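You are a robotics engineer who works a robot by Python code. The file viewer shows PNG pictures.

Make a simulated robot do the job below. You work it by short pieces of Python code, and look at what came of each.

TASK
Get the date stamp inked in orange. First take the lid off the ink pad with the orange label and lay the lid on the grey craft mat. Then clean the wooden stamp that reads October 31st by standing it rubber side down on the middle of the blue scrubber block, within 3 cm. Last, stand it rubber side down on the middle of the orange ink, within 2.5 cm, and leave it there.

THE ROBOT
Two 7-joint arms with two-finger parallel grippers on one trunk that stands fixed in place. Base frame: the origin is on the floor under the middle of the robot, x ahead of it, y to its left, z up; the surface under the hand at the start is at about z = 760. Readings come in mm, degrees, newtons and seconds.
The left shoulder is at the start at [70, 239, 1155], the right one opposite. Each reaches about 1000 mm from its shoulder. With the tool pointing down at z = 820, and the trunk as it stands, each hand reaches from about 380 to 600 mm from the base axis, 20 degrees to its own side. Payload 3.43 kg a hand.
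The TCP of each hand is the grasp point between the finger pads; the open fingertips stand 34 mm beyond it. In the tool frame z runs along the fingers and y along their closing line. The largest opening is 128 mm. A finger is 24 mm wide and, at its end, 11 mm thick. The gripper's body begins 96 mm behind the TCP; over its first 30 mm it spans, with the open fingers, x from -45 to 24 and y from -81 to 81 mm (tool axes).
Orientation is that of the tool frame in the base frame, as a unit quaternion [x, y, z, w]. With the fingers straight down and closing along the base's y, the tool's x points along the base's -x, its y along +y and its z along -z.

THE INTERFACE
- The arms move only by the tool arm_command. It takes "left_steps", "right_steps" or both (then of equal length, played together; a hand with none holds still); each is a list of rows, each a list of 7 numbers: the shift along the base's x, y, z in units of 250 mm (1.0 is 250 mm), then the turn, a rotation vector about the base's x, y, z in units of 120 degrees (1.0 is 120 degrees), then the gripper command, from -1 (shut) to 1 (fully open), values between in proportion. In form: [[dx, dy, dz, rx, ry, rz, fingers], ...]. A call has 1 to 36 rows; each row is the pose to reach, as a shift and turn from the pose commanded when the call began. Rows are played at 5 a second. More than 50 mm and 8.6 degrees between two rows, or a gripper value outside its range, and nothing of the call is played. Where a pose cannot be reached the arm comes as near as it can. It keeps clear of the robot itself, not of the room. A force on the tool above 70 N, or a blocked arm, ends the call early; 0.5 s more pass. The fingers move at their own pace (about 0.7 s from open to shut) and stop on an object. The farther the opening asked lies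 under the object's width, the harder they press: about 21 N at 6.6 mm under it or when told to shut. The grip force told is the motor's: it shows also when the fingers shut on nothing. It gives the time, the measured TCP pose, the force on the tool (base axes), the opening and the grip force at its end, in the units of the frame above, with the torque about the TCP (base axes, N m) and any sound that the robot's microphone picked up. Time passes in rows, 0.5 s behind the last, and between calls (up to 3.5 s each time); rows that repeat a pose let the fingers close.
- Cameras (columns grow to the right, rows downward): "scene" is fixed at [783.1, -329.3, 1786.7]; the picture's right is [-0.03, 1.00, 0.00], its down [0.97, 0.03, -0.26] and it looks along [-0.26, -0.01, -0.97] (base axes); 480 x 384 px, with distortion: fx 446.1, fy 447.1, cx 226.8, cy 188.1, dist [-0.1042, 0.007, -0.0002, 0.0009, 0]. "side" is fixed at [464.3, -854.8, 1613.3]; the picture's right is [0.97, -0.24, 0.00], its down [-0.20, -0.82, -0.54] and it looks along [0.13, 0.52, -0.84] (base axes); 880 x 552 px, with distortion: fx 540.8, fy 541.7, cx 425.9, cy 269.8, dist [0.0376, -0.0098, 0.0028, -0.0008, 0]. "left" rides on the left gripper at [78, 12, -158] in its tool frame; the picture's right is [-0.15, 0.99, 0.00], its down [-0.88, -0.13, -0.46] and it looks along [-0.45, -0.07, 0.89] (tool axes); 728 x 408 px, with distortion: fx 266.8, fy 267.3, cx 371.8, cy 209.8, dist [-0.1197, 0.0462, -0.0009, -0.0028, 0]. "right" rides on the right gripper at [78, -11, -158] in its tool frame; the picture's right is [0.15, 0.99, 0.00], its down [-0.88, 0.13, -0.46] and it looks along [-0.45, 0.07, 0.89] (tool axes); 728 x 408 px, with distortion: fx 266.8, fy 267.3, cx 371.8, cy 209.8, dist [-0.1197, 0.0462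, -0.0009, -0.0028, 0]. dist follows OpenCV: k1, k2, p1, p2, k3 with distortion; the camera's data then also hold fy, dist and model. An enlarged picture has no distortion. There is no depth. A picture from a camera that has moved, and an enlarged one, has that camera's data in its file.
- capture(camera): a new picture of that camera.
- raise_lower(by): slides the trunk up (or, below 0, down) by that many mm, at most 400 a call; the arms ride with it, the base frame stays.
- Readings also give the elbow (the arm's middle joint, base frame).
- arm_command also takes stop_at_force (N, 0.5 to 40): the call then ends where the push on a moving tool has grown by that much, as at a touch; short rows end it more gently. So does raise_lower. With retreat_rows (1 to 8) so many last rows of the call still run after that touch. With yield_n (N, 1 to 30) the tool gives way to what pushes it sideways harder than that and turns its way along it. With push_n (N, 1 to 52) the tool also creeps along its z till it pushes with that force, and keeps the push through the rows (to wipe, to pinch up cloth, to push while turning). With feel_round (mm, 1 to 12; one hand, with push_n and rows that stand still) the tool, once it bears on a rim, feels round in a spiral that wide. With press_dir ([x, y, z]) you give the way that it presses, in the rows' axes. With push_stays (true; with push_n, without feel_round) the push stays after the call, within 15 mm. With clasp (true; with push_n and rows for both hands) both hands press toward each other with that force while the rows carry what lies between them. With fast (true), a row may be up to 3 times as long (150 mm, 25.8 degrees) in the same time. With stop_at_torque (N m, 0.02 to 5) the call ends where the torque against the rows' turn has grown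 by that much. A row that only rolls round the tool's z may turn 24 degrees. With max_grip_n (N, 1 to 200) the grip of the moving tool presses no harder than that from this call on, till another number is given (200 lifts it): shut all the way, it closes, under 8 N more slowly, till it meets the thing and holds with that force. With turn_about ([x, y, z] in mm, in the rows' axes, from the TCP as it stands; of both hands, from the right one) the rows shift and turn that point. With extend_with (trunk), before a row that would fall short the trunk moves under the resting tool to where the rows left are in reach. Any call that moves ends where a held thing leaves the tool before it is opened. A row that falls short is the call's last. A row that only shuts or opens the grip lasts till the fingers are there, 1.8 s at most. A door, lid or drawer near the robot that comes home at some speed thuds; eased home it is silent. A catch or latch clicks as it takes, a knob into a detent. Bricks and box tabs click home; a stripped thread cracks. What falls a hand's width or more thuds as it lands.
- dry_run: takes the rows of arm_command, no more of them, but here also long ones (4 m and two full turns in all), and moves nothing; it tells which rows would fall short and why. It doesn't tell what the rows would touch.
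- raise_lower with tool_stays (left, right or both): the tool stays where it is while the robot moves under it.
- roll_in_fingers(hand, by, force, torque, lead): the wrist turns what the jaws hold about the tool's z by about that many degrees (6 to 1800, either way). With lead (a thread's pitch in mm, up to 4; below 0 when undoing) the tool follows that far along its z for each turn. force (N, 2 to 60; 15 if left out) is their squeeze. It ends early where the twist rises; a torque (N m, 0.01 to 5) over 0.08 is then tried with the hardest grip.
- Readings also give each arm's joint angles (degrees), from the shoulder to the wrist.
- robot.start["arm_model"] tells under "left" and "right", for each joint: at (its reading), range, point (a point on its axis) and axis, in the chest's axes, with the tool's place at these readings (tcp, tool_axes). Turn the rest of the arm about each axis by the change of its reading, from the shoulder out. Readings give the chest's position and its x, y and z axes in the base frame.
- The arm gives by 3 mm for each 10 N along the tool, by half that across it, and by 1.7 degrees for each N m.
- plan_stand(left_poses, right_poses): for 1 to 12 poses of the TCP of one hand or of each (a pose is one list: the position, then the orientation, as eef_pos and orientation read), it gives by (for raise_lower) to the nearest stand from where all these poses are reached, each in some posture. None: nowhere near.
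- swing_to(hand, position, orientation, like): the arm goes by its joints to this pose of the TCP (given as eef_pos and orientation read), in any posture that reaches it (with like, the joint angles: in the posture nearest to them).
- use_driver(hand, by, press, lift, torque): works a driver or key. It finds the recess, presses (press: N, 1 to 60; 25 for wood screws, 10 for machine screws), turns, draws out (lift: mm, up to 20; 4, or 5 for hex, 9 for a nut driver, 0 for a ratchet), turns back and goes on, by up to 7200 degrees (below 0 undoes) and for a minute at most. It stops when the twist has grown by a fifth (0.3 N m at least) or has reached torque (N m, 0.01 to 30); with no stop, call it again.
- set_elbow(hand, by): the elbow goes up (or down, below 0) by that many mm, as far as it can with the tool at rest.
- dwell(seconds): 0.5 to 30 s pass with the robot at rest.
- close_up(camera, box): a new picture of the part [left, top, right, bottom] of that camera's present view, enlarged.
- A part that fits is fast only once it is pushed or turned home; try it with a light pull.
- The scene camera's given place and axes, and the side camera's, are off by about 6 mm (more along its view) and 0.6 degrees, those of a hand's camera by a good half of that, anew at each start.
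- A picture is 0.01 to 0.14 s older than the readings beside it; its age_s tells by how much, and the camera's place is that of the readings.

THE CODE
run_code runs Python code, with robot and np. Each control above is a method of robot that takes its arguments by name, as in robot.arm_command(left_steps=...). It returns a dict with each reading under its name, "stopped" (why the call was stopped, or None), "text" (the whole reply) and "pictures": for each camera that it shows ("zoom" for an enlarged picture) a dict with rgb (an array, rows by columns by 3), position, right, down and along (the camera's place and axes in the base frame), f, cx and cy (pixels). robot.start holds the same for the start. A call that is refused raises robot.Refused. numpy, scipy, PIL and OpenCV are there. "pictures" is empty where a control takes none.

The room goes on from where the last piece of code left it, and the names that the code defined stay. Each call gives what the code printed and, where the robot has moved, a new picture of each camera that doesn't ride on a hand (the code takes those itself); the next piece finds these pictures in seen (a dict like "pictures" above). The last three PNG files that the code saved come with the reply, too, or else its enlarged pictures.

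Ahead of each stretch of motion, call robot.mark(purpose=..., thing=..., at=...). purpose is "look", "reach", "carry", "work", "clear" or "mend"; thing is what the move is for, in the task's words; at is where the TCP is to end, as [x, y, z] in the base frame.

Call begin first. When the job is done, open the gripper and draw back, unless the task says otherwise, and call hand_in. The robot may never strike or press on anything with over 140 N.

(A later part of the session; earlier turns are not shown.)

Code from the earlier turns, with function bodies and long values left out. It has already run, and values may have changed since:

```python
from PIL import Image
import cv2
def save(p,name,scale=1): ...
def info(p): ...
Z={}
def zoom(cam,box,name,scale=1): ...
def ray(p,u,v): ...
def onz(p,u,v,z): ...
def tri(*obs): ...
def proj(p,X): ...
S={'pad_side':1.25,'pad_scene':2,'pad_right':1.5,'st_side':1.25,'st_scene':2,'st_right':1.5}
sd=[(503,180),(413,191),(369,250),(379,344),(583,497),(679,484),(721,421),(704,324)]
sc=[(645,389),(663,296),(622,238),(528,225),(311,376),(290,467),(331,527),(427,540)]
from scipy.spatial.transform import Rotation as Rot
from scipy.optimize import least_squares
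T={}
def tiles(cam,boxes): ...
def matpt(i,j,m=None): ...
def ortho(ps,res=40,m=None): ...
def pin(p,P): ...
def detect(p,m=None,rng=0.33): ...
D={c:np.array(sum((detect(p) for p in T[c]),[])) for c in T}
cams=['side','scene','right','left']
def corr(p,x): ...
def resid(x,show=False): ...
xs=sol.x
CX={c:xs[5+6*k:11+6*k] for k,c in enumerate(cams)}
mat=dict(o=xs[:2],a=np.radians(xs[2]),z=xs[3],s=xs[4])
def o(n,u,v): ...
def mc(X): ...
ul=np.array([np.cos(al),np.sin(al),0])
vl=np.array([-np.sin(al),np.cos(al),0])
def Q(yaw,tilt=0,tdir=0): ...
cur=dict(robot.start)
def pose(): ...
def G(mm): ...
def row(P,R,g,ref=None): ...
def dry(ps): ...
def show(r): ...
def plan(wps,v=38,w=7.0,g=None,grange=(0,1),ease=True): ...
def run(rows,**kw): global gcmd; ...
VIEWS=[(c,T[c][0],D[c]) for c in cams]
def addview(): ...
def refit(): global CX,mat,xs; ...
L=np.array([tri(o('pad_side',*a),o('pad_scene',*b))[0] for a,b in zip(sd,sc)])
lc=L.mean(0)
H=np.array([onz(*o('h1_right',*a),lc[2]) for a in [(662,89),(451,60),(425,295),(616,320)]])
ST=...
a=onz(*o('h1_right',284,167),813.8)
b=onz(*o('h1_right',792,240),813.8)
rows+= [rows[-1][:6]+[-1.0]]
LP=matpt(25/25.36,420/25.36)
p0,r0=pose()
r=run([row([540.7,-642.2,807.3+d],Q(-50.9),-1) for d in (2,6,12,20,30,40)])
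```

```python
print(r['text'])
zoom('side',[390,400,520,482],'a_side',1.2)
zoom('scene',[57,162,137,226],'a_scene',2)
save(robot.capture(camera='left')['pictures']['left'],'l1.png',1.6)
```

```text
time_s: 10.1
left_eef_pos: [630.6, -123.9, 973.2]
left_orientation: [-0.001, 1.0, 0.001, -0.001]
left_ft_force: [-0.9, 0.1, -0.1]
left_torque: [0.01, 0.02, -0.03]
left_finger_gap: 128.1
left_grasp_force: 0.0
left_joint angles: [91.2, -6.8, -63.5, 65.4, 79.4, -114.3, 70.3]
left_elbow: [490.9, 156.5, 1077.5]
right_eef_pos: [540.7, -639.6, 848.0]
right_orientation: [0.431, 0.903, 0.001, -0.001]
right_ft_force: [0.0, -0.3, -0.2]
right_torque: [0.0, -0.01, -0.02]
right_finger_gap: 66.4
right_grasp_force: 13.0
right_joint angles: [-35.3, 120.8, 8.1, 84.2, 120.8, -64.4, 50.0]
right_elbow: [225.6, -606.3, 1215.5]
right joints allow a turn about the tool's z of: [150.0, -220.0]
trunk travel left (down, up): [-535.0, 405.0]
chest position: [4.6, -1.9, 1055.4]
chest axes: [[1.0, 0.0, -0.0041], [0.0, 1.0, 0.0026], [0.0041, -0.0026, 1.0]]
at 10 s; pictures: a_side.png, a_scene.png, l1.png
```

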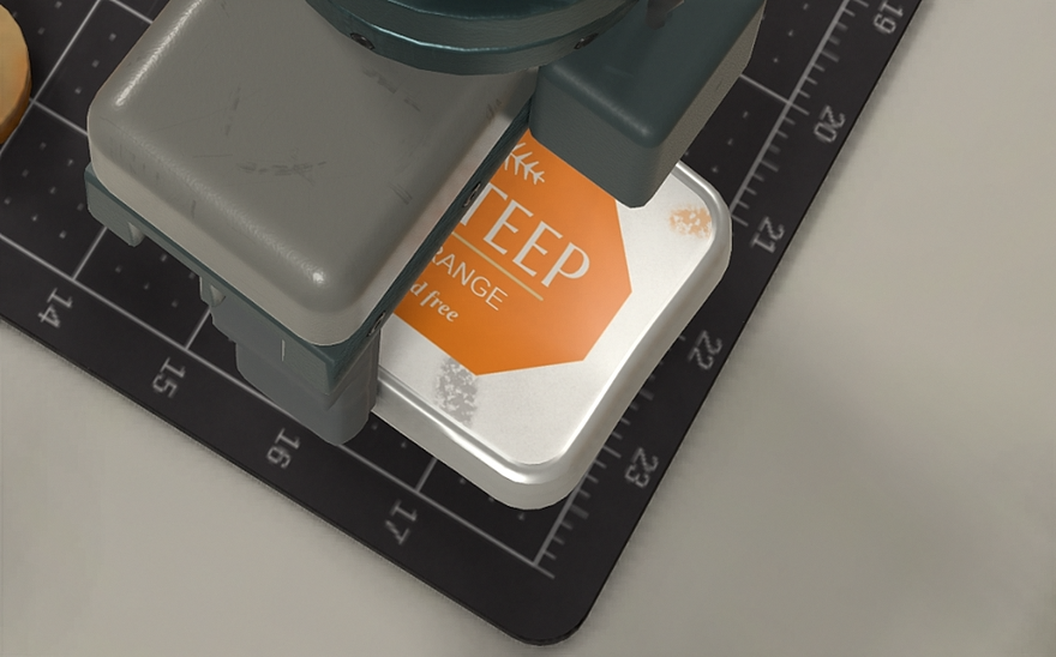

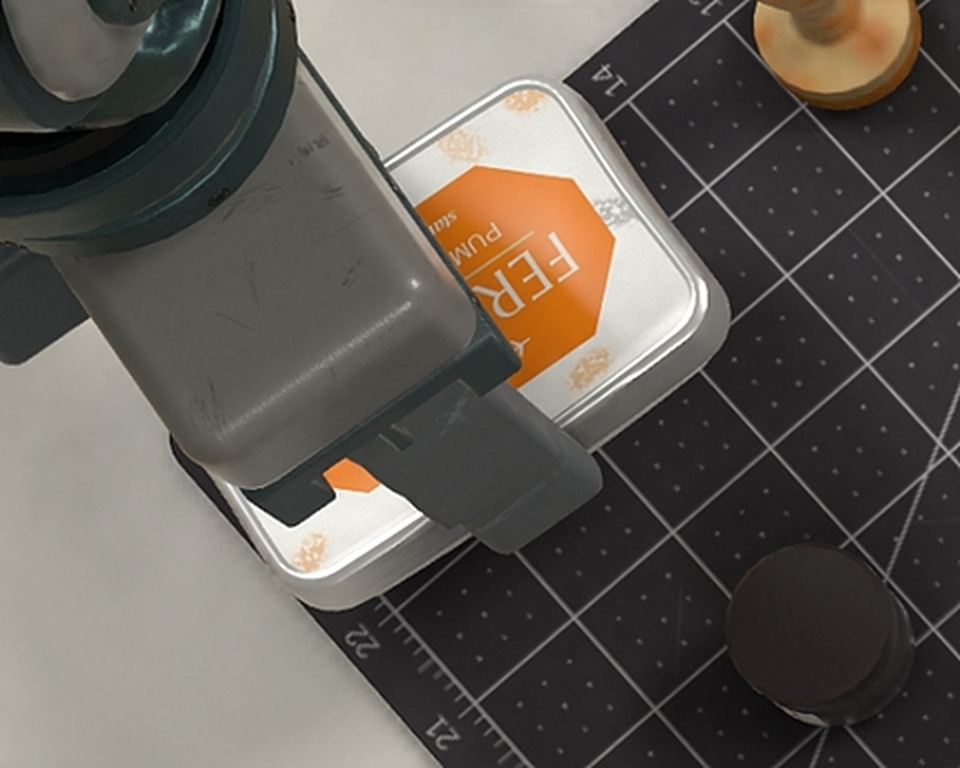

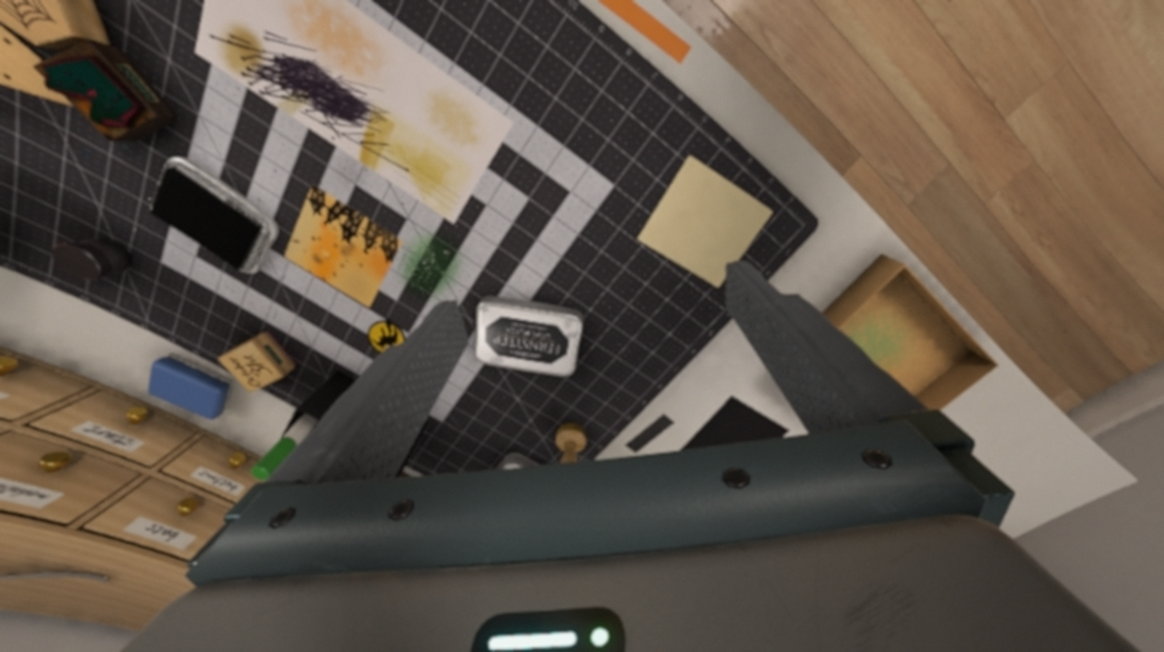

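```python
zoom('left',[80,95,202,175],'blk_left',1.5)
zoom('left',[270,175,392,243],'bl_left',1.5)
zoom('scene',[140,177,220,241],'blk_scene',2)
S.update(blk_left=1.5,bl_left=1.5,blk_scene=2,a_side=1.2,a_scene=2)
```

```text
at 10 s; pictures: blk_left.png, bl_left.png, blk_scene.png
```

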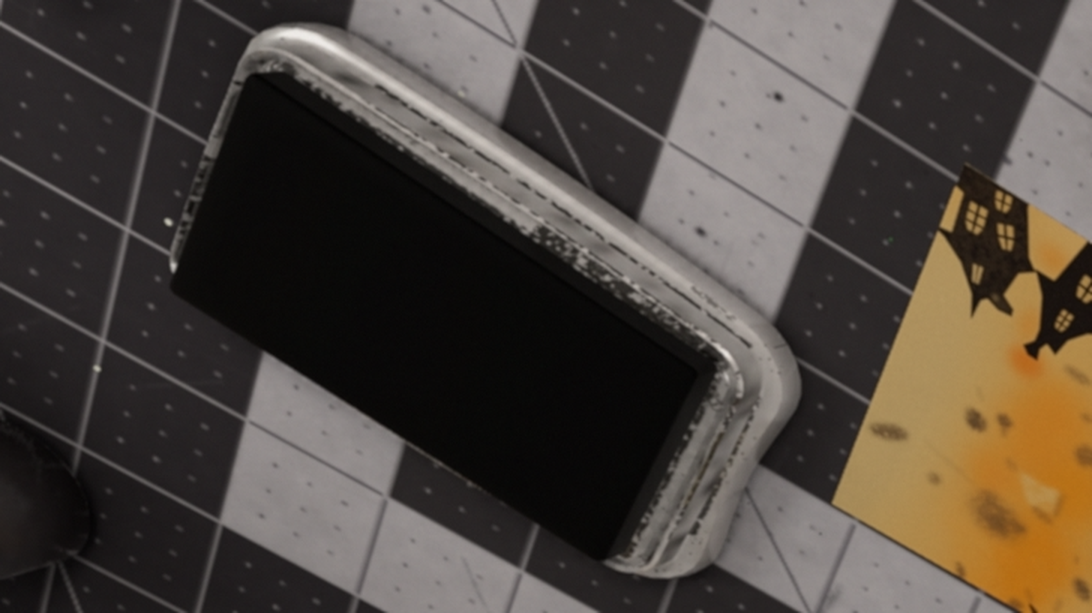

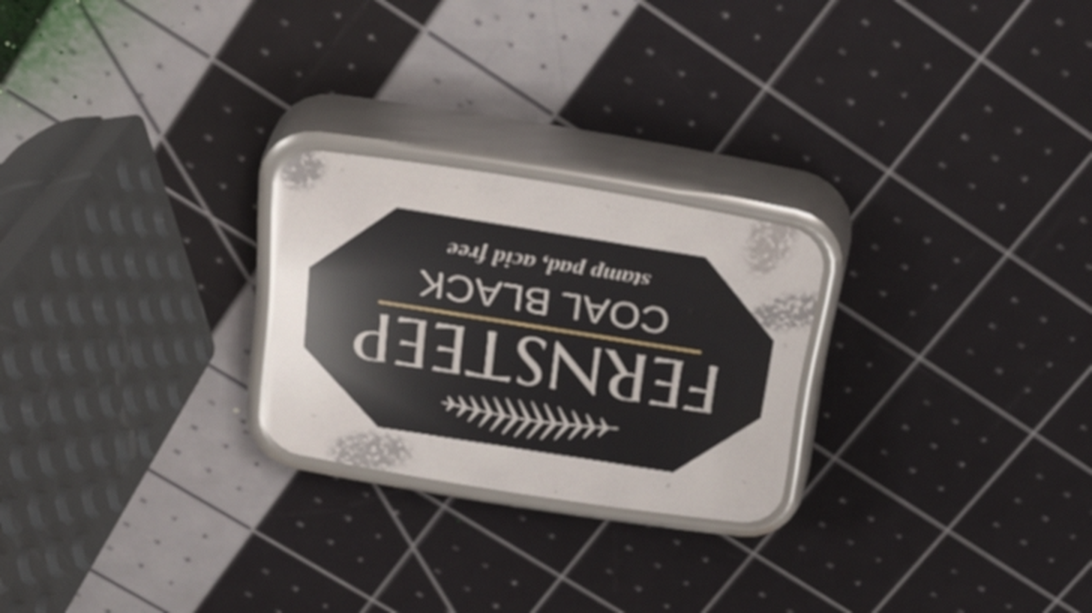

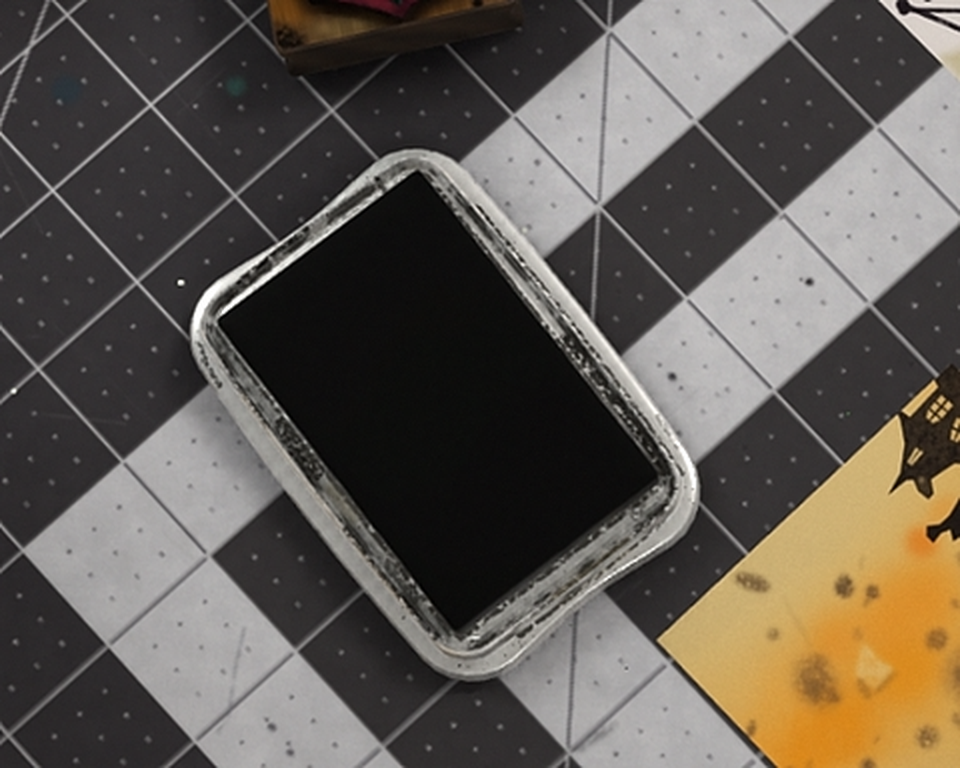

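```python
ps=[robot.close_up(camera='left',box=[x,y,x+182,y+102])['pictures']['zoom'] for x in (0,160,320) for y in (0,98)]
d=np.array(sum((detect(corr(p,CX['left']),rng=.25) for p in ps),[])); print(len(d))
def fit1(p,d,x0):
    def f(x):
        q=corr(p,x); X=matpt(d[:,0],d[:,1])-q['position']
        e=(np.stack([X@q['right'],X@q['down']],1)/(X@q['along'])[:,None]-d[:,2:]).ravel()/3e-4
        return np.r_[np.sign(e)*np.sqrt(np.log1p(e*e)),(x-x0)/np.array([2,2,2,.3,.3,.3])]
    return least_squares(f,x0).x
CX['left0']=xs[23:29]+xs[47:53]
CX['left']=fit1(ps[0],d,CX['left']); print(CX['left'].round(2).tolist())
for a,b in zip([(477,150),(550,154),(613,208),(609,404),(541,453),(463,448),(397,392),(407,198)],[(773,341),(760,418),(673,472),(378,425),(304,346),(310,268),(398,208),(706,257)]):
    X,e=tri(o('bl_side',*a),o('bl_left',*b)); print('blacklid',X-[0,0,mat['z']],np.array(e))
F=[]
for a,b,c in zip([(488,80),(715,222),(457,552),(228,402)],[(658,476),(452,628),(218,319),(418,169)],[(698,373),(602,563),(171,289),(249,74)]):
    X,e=tri(o('blk_side',*a),o('blk_scene',*b),o('blk_left',*c)); F.append(X); print('felt',X-[0,0,mat['z']],np.array(e))
F=np.array(F); fc=F.mean(0); u=(F[0]+F[1]-F[2]-F[3])/2; v=(F[1]+F[2]-F[0]-F[3])/2; print(np.linalg.norm(u),np.linalg.norm(v)); u[2]=0;u/=np.linalg.norm(u); v=np.cross(u,[0,0,1])
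# elevation views of pad sides
def plane_view(n,O,U,V,ur,vr,res=10,cx=None):
    p=corr(Z[n],CX[n.split('_')[1]] if cx is None else cx)
    A,B=np.meshgrid(np.arange(ur[0],ur[1],1/res),np.arange(vr[1],vr[0],-1/res)); P=O+A[...,None]*U+B[...,None]*V
    uv=pin(p,P).astype(np.float32); im=cv2.remap(np.asarray(p['rgb']).astype(np.uint8),uv[...,0],uv[...,1],cv2.INTER_CUBIC)
    for h in range(0,int(vr[1]),5): y=int((vr[1]-h)*res); cv2.line(im,(0,y),(60,y),(255,0,0),1); cv2.line(im,(im.shape[1]//2,y),(im.shape[1]//2+15,y),(255,0,0),1); cv2.putText(im,str(h),(62,y+4),0,.4,(255,255,0))
    return im
zz=np.array([0,0,1.]); b0=np.r_[lc[:2],mat['z']]; f0=np.r_[fc[:2],mat['z']]
ims=[plane_view('pad_left',b0+35*vl,ul,zz,(-60,60),(-5,25),cx=CX['left0']),plane_view('pad_left',b0-50*ul,vl,zz,(-60,60),(-5,25),cx=CX['left0']),plane_view('blk_left',f0-35*v,u,zz,(-60,60),(-5,25))]
Image.fromarray(np.clip(np.vstack(ims)*1.3,0,255).astype(np.uint8)).save('elev.png')
```

```text
22
[0.34, -0.63, 0.6, 0.26, -0.18, -0.22]
blacklid [ 731.5 -162.4   13.1] [0.1 0.1]
blacklid [ 745.7 -167.1   13.3] [0.1 0.1]
blacklid [ 754.  -183.9   13.2] [0. 0.]
blacklid [ 738.  -232.4   13. ] [0.2 0.2]
blacklid [ 721.3 -241.    13.1] [0.2 0.2]
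blacklid [ 706.8 -236.1   13.3] [0.1 0.1]
blacklid [ 698.3 -219.1   12.9] [0.2 0.2]
blacklid [ 714.4 -170.8   12.7] [0.1 0.1]
felt [ 586.2 -410.6   15.6] [0.  0.1 0.1]
felt [ 617.2 -447.8   15.9] [0.3 0.4 0.3]
felt [ 558.4 -497.    15.7] [0.3 0.4 0.1]
felt [ 527.4 -460.6   15.7] [0.4 0.6 0.3]
76.86852862861508 48.14640615066859
at 10 s; pictures: elev.png
```

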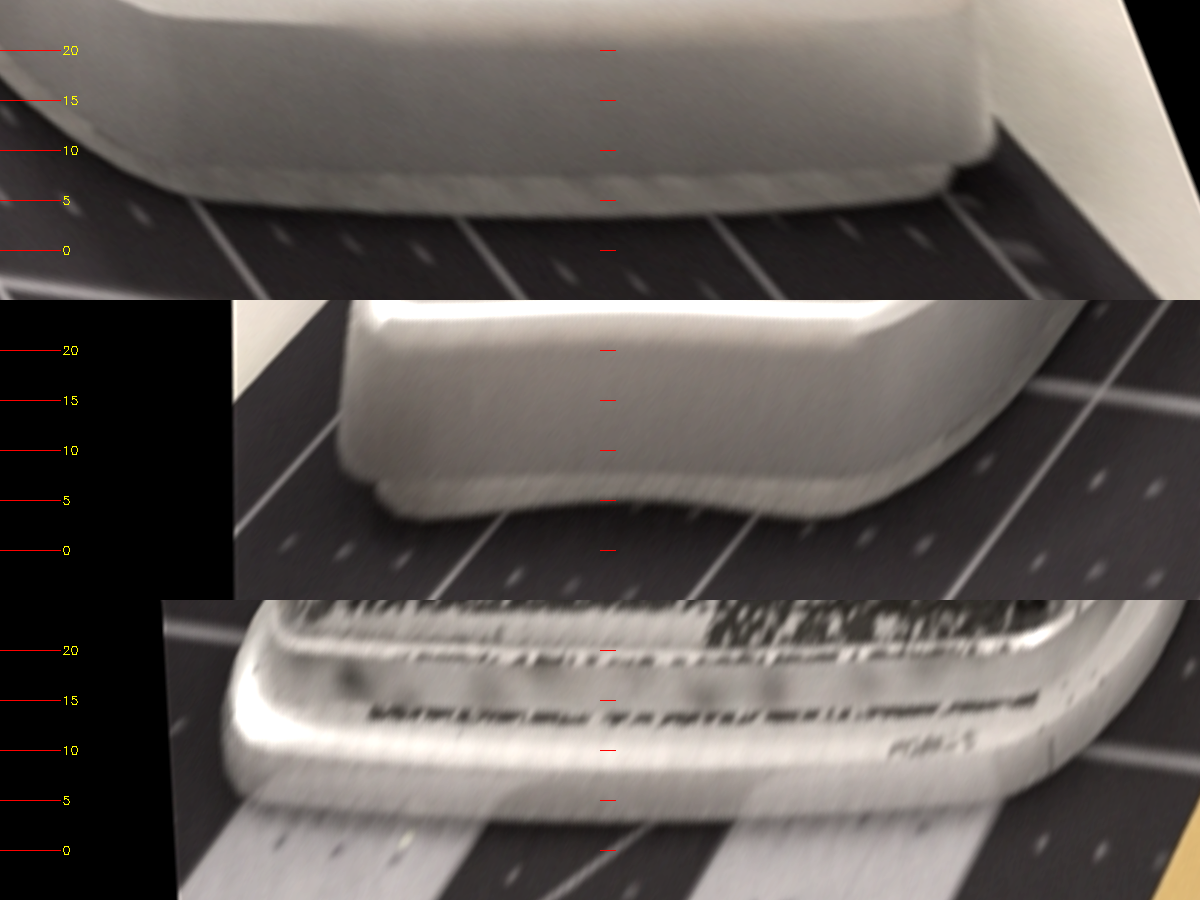

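```python
zoom('right',[270,120,480,250],'g_right',1.5); S['g_right']=1.5; S['h2_right']=1.2
# lid pose in the tool frame from the label's corners
obs=[(531,169),(486,104),(420,95),(355,145),(335,335),(381,384),(437,389),(493,352)]
p0,r0=pose()
for dz in (18,20,22,24):
    H=np.array([onz(*o('h2_right',*a),p0[2]-dz) for a in obs]); print(dz,np.linalg.norm(H-H.mean(0),axis=1).mean()/np.linalg.norm((L-lc)[:,:2],axis=1).mean(), r0.inv().apply(H.mean(0)-p0))
for k,(a,n) in enumerate([((476,375),'a_side'),((584,360),'a_side'),((632,291),'a_side'),((476,165),'a_scene'),((573,179),'a_scene'),((616,239),'a_scene')]):
    print(onz(*o(n,*a),lc[2]+40.8)-L[[4,5,6,3,2,1][k]])
# fingertip outer corners seen by the scene camera
for z in (810,812,814):
    print(z,[r0.inv().apply(onz(*o('a_scene',*a),z)-p0) for a in [(602,490),(515,553)]],[r0.inv().apply(onz(*o('a_side',*a),z)-p0) for a in [(345,444)]])
```

```text
18 0.9724514954698287 [ 3.6 -1.2 18. ]
20 0.9834908685998733 [ 2.7 -1.  20. ]
22 0.9945302417299189 [ 1.9 -0.9 22. ]
24 1.005569614859964 [ 1.  -0.8 24. ]
[-0.2  1.5 40.9]
[ 0.   1.5 40.6]
[-0.1  1.4 40.2]
[-0.2  1.6 41.6]
[-0.4  1.4 41.1]
[-0.5  1.3 40.5]
810 [array([ 7.9, 40.6, 38.1]), array([-12.1,  40.9,  38. ])] [array([-12.7, -42. ,  37.9])]
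812 [array([ 8.1, 41.3, 36.1]), array([-11.9,  41.6,  36. ])] [array([-12.9, -42.4,  35.9])]
814 [array([ 8.3, 42. , 34.1]), array([-11.7,  42.3,  34. ])] [array([-13.2, -42.8,  33.9])]
at 10 s; pictures: g_right.png
```

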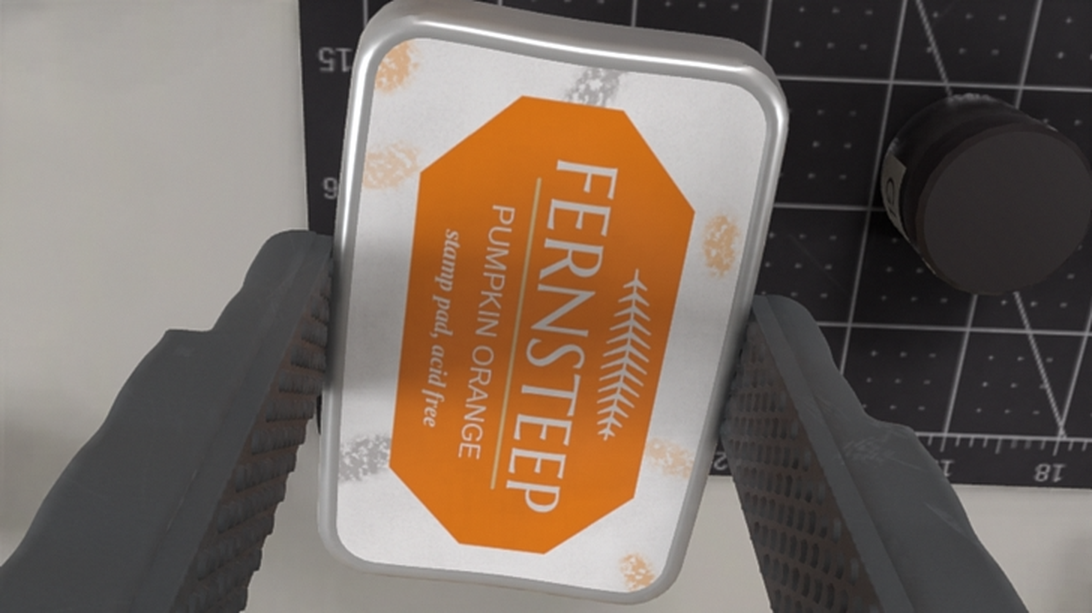

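```python
p=robot.close_up(camera='left',box=[0,40,160,160])['pictures']['zoom']; Z['k_left']=p; S['k_left']=1.5
def onplane(ob,P0,n):
    oo,dd=ray(*ob); return oo+dd*((P0-oo)@n)/(dd@n)
for a,lat in [((163,536),34.7),((200,555),42),((188,612),42),((200,520),34.7),((211,520),33),((130,530),34.7)]:
    X=onplane(o('k_left',*a),b0+lat*vl,vl)-b0; print(a,round(X@ul,1),round(X[2],1))
import os; print(sorted(os.listdir('.'))[-80:])
# fingertip depth from the change of opening: 89.6 (h1) and 66.4 (g)
def tipsep(n,a,b,pz,dz):
    A=onz(*o(n,*a),pz-dz);B=onz(*o(n,*b),pz-dz); return np.linalg.norm(A-B)
for dz in (30,34,38): print(dz,tipsep('h1_right',(284,167),(792,240),847.8,dz)-89.6,tipsep('g_right',(333,235),(757,295),848,dz)-66.4)
save(p,'k.png',.3)
```

```text
(163, 536) -9.9 10.8
(200, 555) -8.6 8.9
(188, 612) 14.6 7.5
(200, 520) -13.7 2.9
(211, 520) -10.8 -1.8
(130, 530) -14.6 18.9
['.link', '.mark', '.new', '.shown', 'a_scene.png', 'a_side.png', 'bl_left.png', 'bl_side.png', 'blk_left.png', 'blk_scene.png', 'blk_side.png', 'elev.png', 'g_right.png', 'h1.png', 'h1_right.png', 'h2_left.png', 'h2_right.png', 'l0.png', 'l1.png', 'now.json', 'o_right.png', 'o_scene.png', 'o_side.png', 'ob_left.png', 'ob_scene.png', 'ob_side.png', 'pad_left.png', 'pad_right.png', 'pad_scene.png', 'pad_side.png', 'pics', 'printed.txt', 'r0.png', 'st_right.png', 'st_scene.png', 'st_side.png', 'z1.png', 'z2.png']
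30 1.1437789173091488 3.088290259699093
34 3.065525101857105 4.565360102830667
38 4.987271286404933 6.04242994596207
at 10 s; pictures: k.png
```

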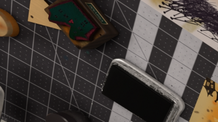

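```python
def rel(d,g): return [d[0]/250,d[1]/250,d[2]/250,0,0,0,g]
robot.mark(purpose='mend',thing='lid of the ink pad with the orange label',at=[540.7,-642,811.5])
rows=[rel((-.1,-.2,-d),-1) for d in (8,19,29,35,38.5,40.1)]+[rel((-.1,-.2,-40.1),G(78))]+[rel((-.1,-.2,-35.8),G(78))]
r=run(rows)
r=run([rel((0,0,0),-1)],max_grip_n=4)
zoom('left',[0,90,122,170],'m_left',1.5); S['m_left']=1.5
zoom('right',[250,110,500,270],'m_right',1.2); S['m_right']=1.2
```

```text
stopped: None | t 12.3 pos [539.6, -638.7, 812.8] q [0.428, 0.904, -0.001, -0.001] F [0.3, -0.8, 0.0] gap 77.9 grip 0.1 joints [-39.7, 120.2, 8.8, 84.8, 119.5, -60.5, 50.8] elbow [236.5, -606.8, 1205.2]
stopped: None | t 13.5 pos [539.6, -639.1, 812.7] q [0.428, 0.904, 0.001, 0.0] F [0.3, -0.2, -0.9] gap 66.3 grip 3.0 joints [-39.5, 120.0, 8.9, 84.8, 119.5, -60.5, 50.6] elbow [234.5, -606.7, 1202.5]
at 14 s; pictures: scene, side, m_left.png, m_right.png
```

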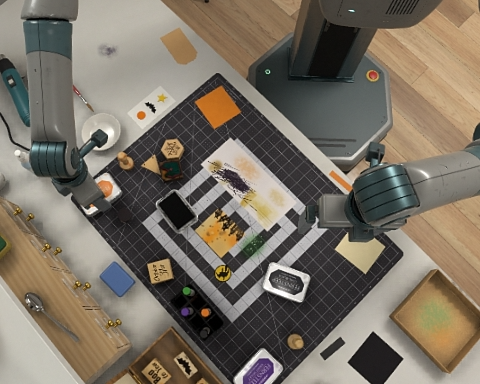

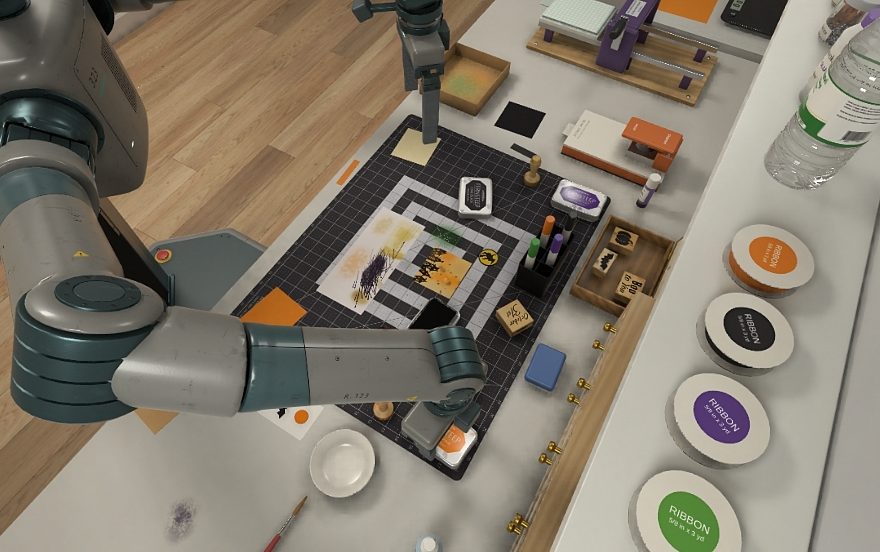

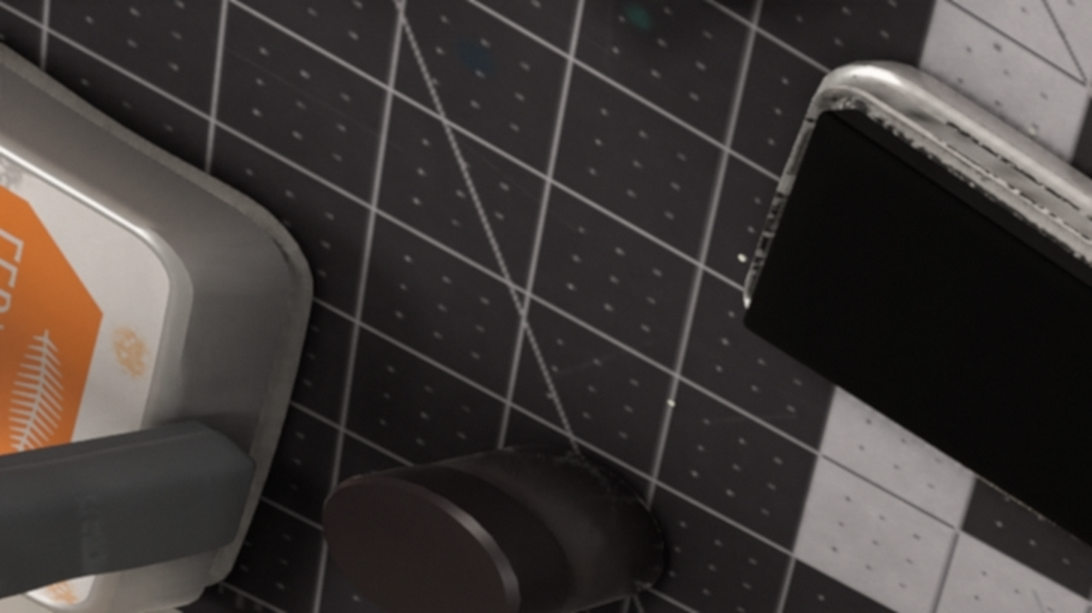

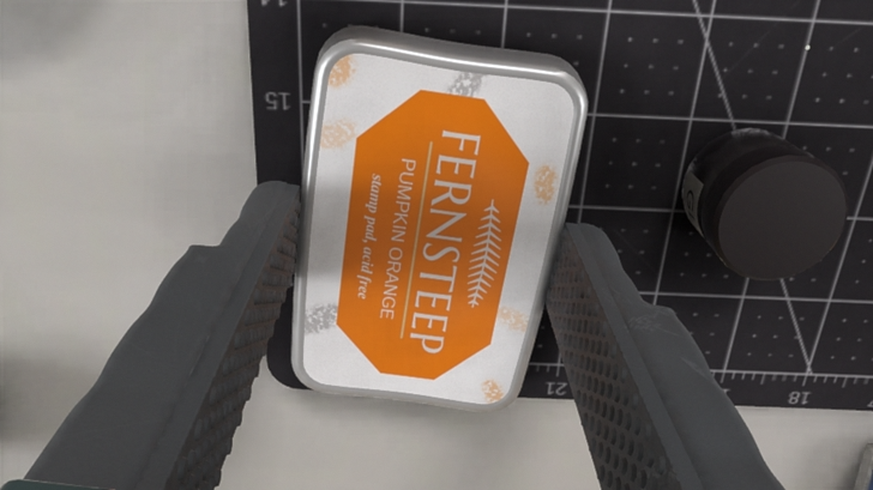

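```python
robot.mark(purpose='carry',thing='lid of the ink pad with the orange label',at=[376,-273,806])
r=run([rel((0,0,d),-1) for d in (1.5,4,8,13,18)])
zoom('left',[0,90,122,170],'m_left',1.5)
zoom('right',[250,110,500,270],'m_right',1.2)
zoom('scene',[57,162,137,226],'a_scene',1.6)
```

```text
stopped: None | t 14.9 pos [541.0, -641.1, 831.2] q [0.428, 0.904, 0.001, 0.0] F [-0.5, -0.5, -0.3] gap 66.3 grip 2.7 joints [-37.3, 120.1, 8.7, 84.6, 119.8, -62.6, 50.4] elbow [228.0, -608.5, 1211.0]
at 15 s; pictures: scene, side, m_left.png, m_right.png, a_scene.png
```

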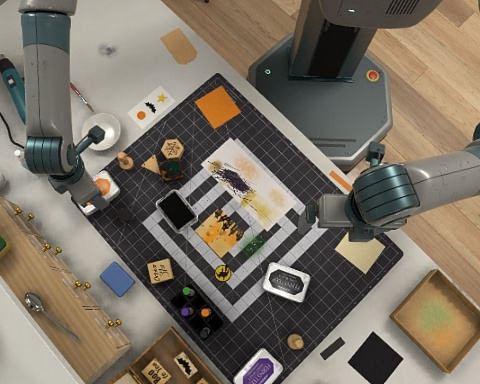

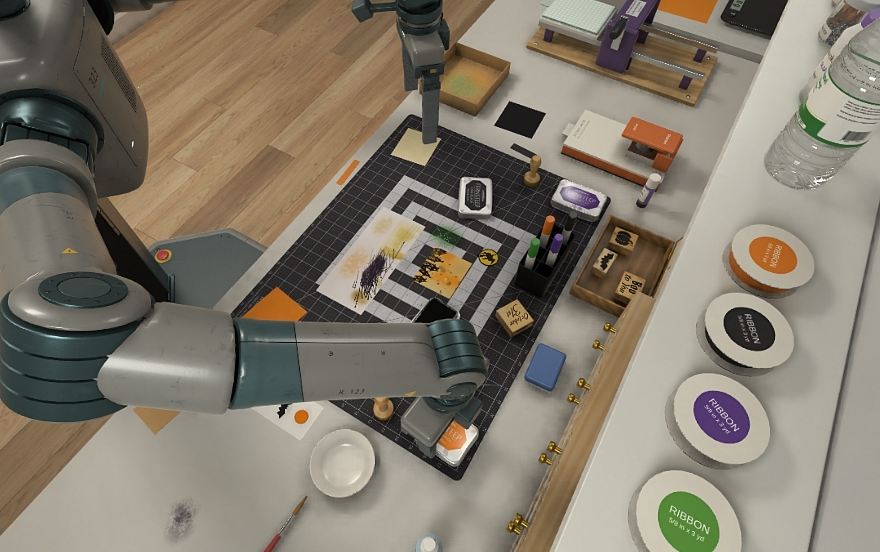

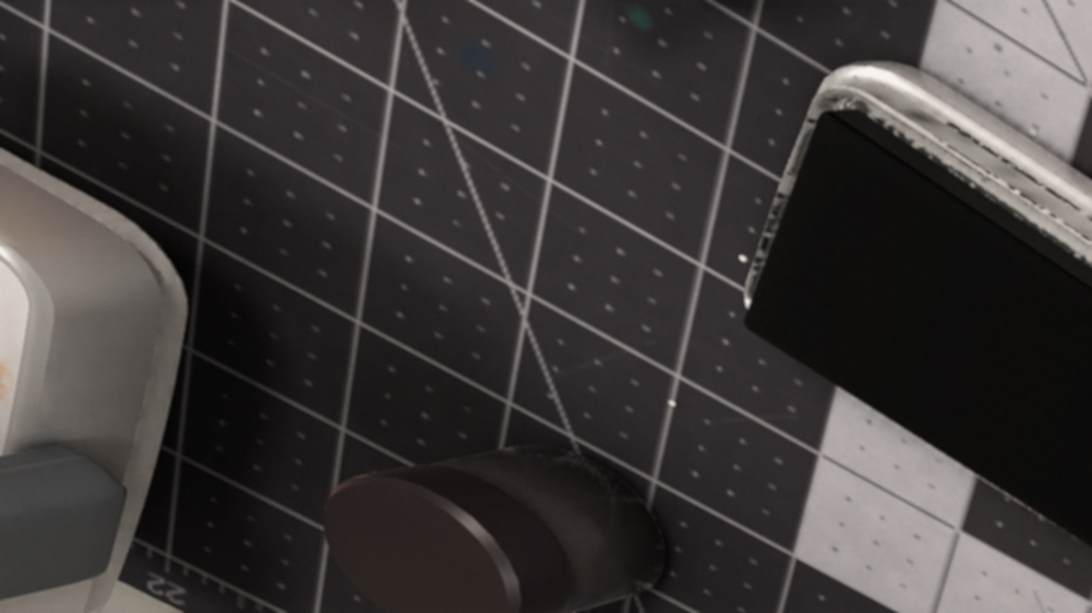

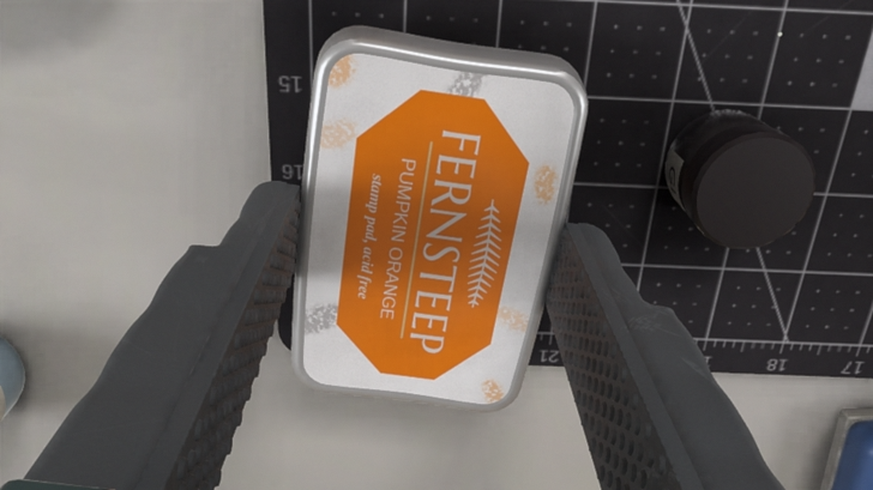

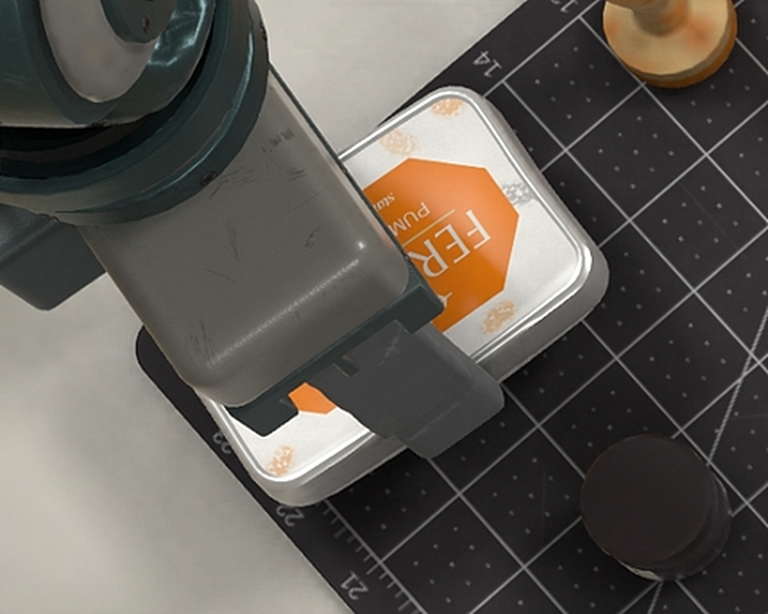

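```python
zoom('right',[310,150,432,218],'c_right',1.6); S['c_right']=1.6
zoom('right',[320,105,442,173],'d_right',1.6); S['d_right']=1.6
zoom('side',[405,420,495,476],'c_side',1.25); S['c_side']=1.25
```

```text
at 15 s; pictures: c_right.png, d_right.png, c_side.png
```

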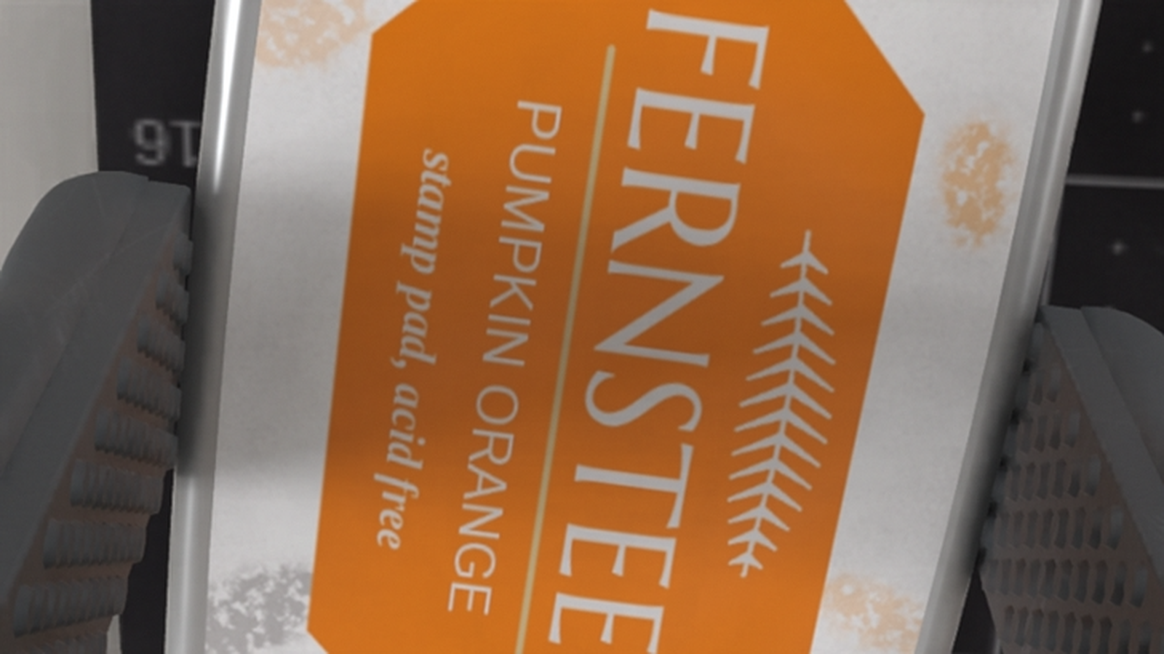

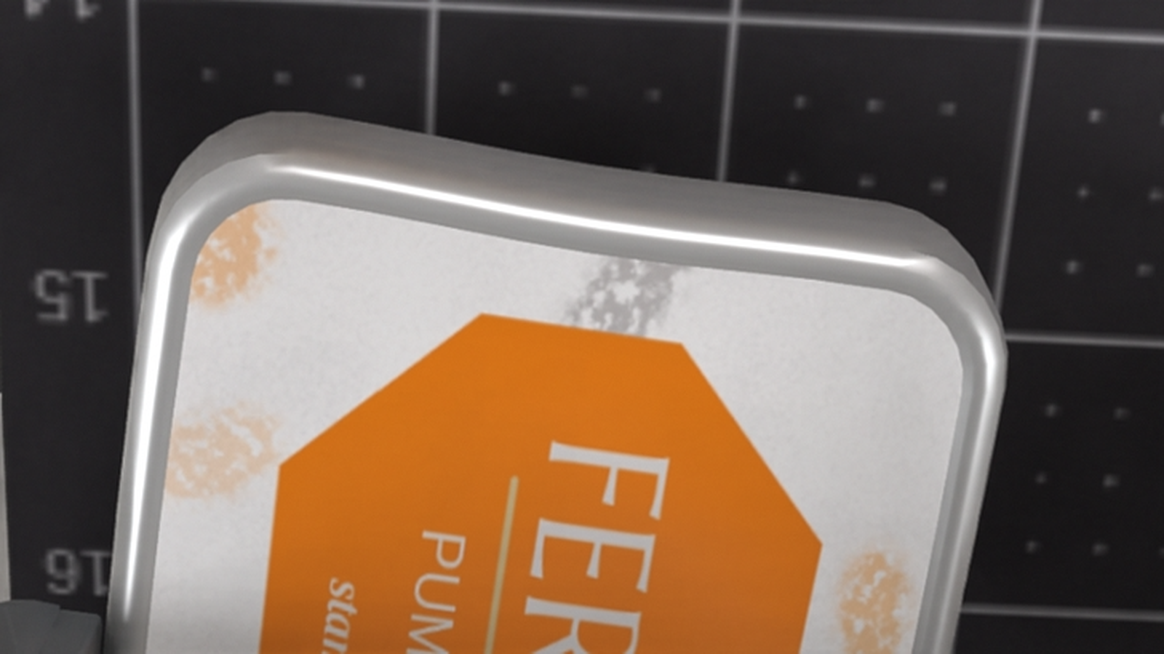

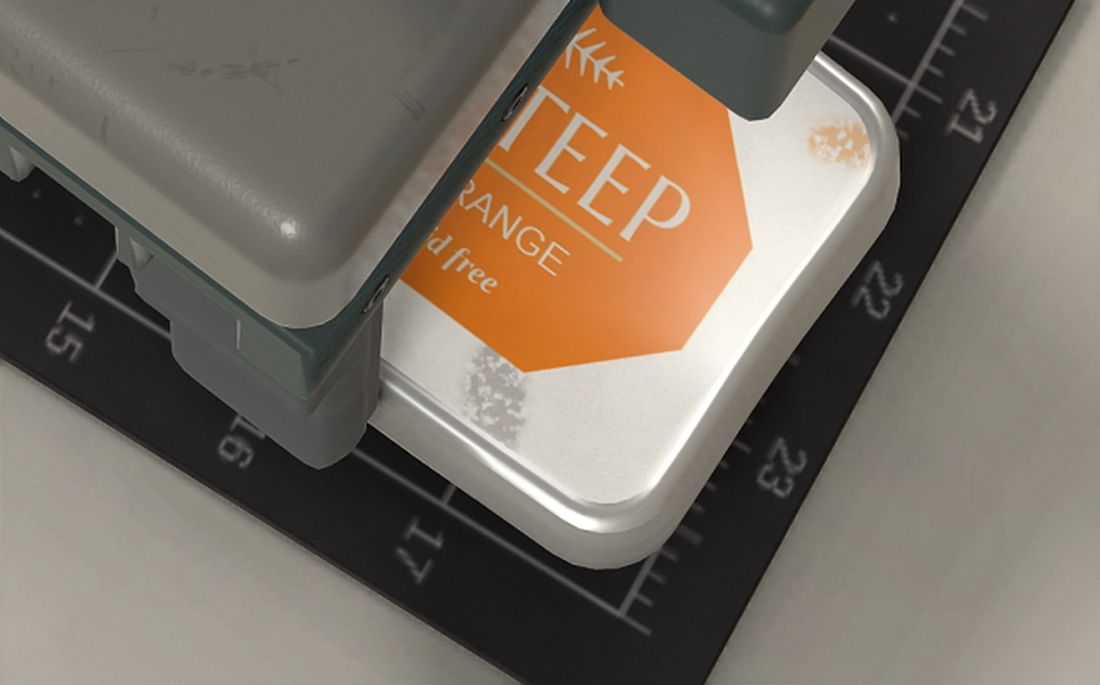

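```python
for n,pp,h in [('blk_scene',[(566,299),(296,508),(300,228),(585,600),(232,272),(520,662)],3),('blk_side',[(612,448),(312,247),(320,553),(610,137)],3)]:
    for a in pp:
        print(n,a,[(round((onz(*o(n,*a),mat['z']+h)-f0)@u,1),round((onz(*o(n,*a),mat['z']+h)-f0)@v,1)) for h in (0,5.5)])
zoom('side',[350,55,510,155],'f_side',1.2); S['f_side']=1.2
lp=np.array(cur['left_eef_pos'])
p=corr(Z['f_side'],CX['side'])
A,B=np.meshgrid(np.arange(-40,40,.125),np.arange(70,-50,-.125)); ims=[]
for off in (65.5,75):
    P=lp+np.array([0,-off,0])+A[...,None]*np.array([1,0,0])+B[...,None]*zz; uv=pin(p,P).astype(np.float32)
    im=cv2.remap(np.asarray(p['rgb']).astype(np.uint8),uv[...,0],uv[...,1],cv2.INTER_CUBIC); im=np.clip(im*1.6,0,255).astype(np.uint8)
    for x in (-12,12): cv2.line(im,(int((x+40)*8),0),(int((x+40)*8),959),(255,0,0),1)
    for z in (0,-34): cv2.line(im,(0,int((70-z)*8)),(639,int((70-z)*8)),(255,0,0),1)
    ims.append(im)
Image.fromarray(np.hstack(ims)).save('fing.png')
def lpose(): return np.array(cur['left_eef_pos'],float),Rot.from_quat(cur['left_orientation'])
Hxy=np.array([591.,-256.]); QL=Q(-45,90,-45); print(QL.as_matrix().round(2))
r=robot.dry_run(left_steps=[row([*Hxy,910],QL,G(86),lpose())]*2+[row([*Hxy,910],QL,G(64),lpose())],right_steps=[row([*Hxy,985],Q(-45),G(66)),row([*Hxy,963.6],Q(-45),G(66)),row([*Hxy,963.6],Q(-45),G(66))]); print(r['text'])
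Ls=[row([*Hxy,910],QL,G(64),lpose())]*6
r=robot.dry_run(left_steps=Ls,right_steps=[row([*Hxy,1000],Q(-45),G(66)),row([370,-280,950],Q(45),G(66)),row([370,-280,806],Q(45),G(66)),row([370,-280,1000],Q(45),G(66)),row([*Hxy,1000],Q(45),G(108)),row([*Hxy,951],Q(45),G(108))]); print(r['text'])
```

```text
blk_scene (566, 299) [(np.float64(-3.6), np.float64(-32.4)), (np.float64(-2.3), np.float64(-32.1))]
blk_scene (296, 508) [(np.float64(-2.9), np.float64(33.6)), (np.float64(-1.6), np.float64(33.6))]
blk_scene (300, 228) [(np.float64(-47.4), np.float64(-0.1)), (np.float64(-45.9), np.float64(0.1))]
blk_scene (585, 600) [(np.float64(46.2), np.float64(0.5)), (np.float64(47.2), np.float64(0.7))]
blk_scene (232, 272) [(np.float64(-48.5), np.float64(15.6)), (np.float64(-47.0), np.float64(15.7))]
blk_scene (520, 662) [(np.float64(48.0), np.float64(17.6)), (np.float64(49.1), np.float64(17.7))]
blk_side (612, 448) [(np.float64(-1.0), np.float64(30.6)), (np.float64(-3.2), np.float64(31.9))]
blk_side (312, 247) [(np.float64(-0.1), np.float64(-34.7)), (np.float64(-2.3), np.float64(-32.9))]
blk_side (320, 553) [(np.float64(-46.5), np.float64(1.4)), (np.float64(-48.5), np.float64(2.9))]
blk_side (610, 137) [(np.float64(49.1), np.float64(-4.6)), (np.float64(46.5), np.float64(-3.0))]
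[[ 0.   0.7  0.7]
 [ 0.   0.7 -0.7]
 [-1.   0.   0. ]]
every row is in reach
right hand would fall short: row 3, 4 (row 3: joint 4 at its end (1 is at the shoulder); short by 84.0 mm and 0.0 degrees; another posture of the arm reaches the last pose; with extend_with the robot looks for a place from which the rows are in reach)
at 15 s; pictures: scene, side, f_side.png, fing.png
```

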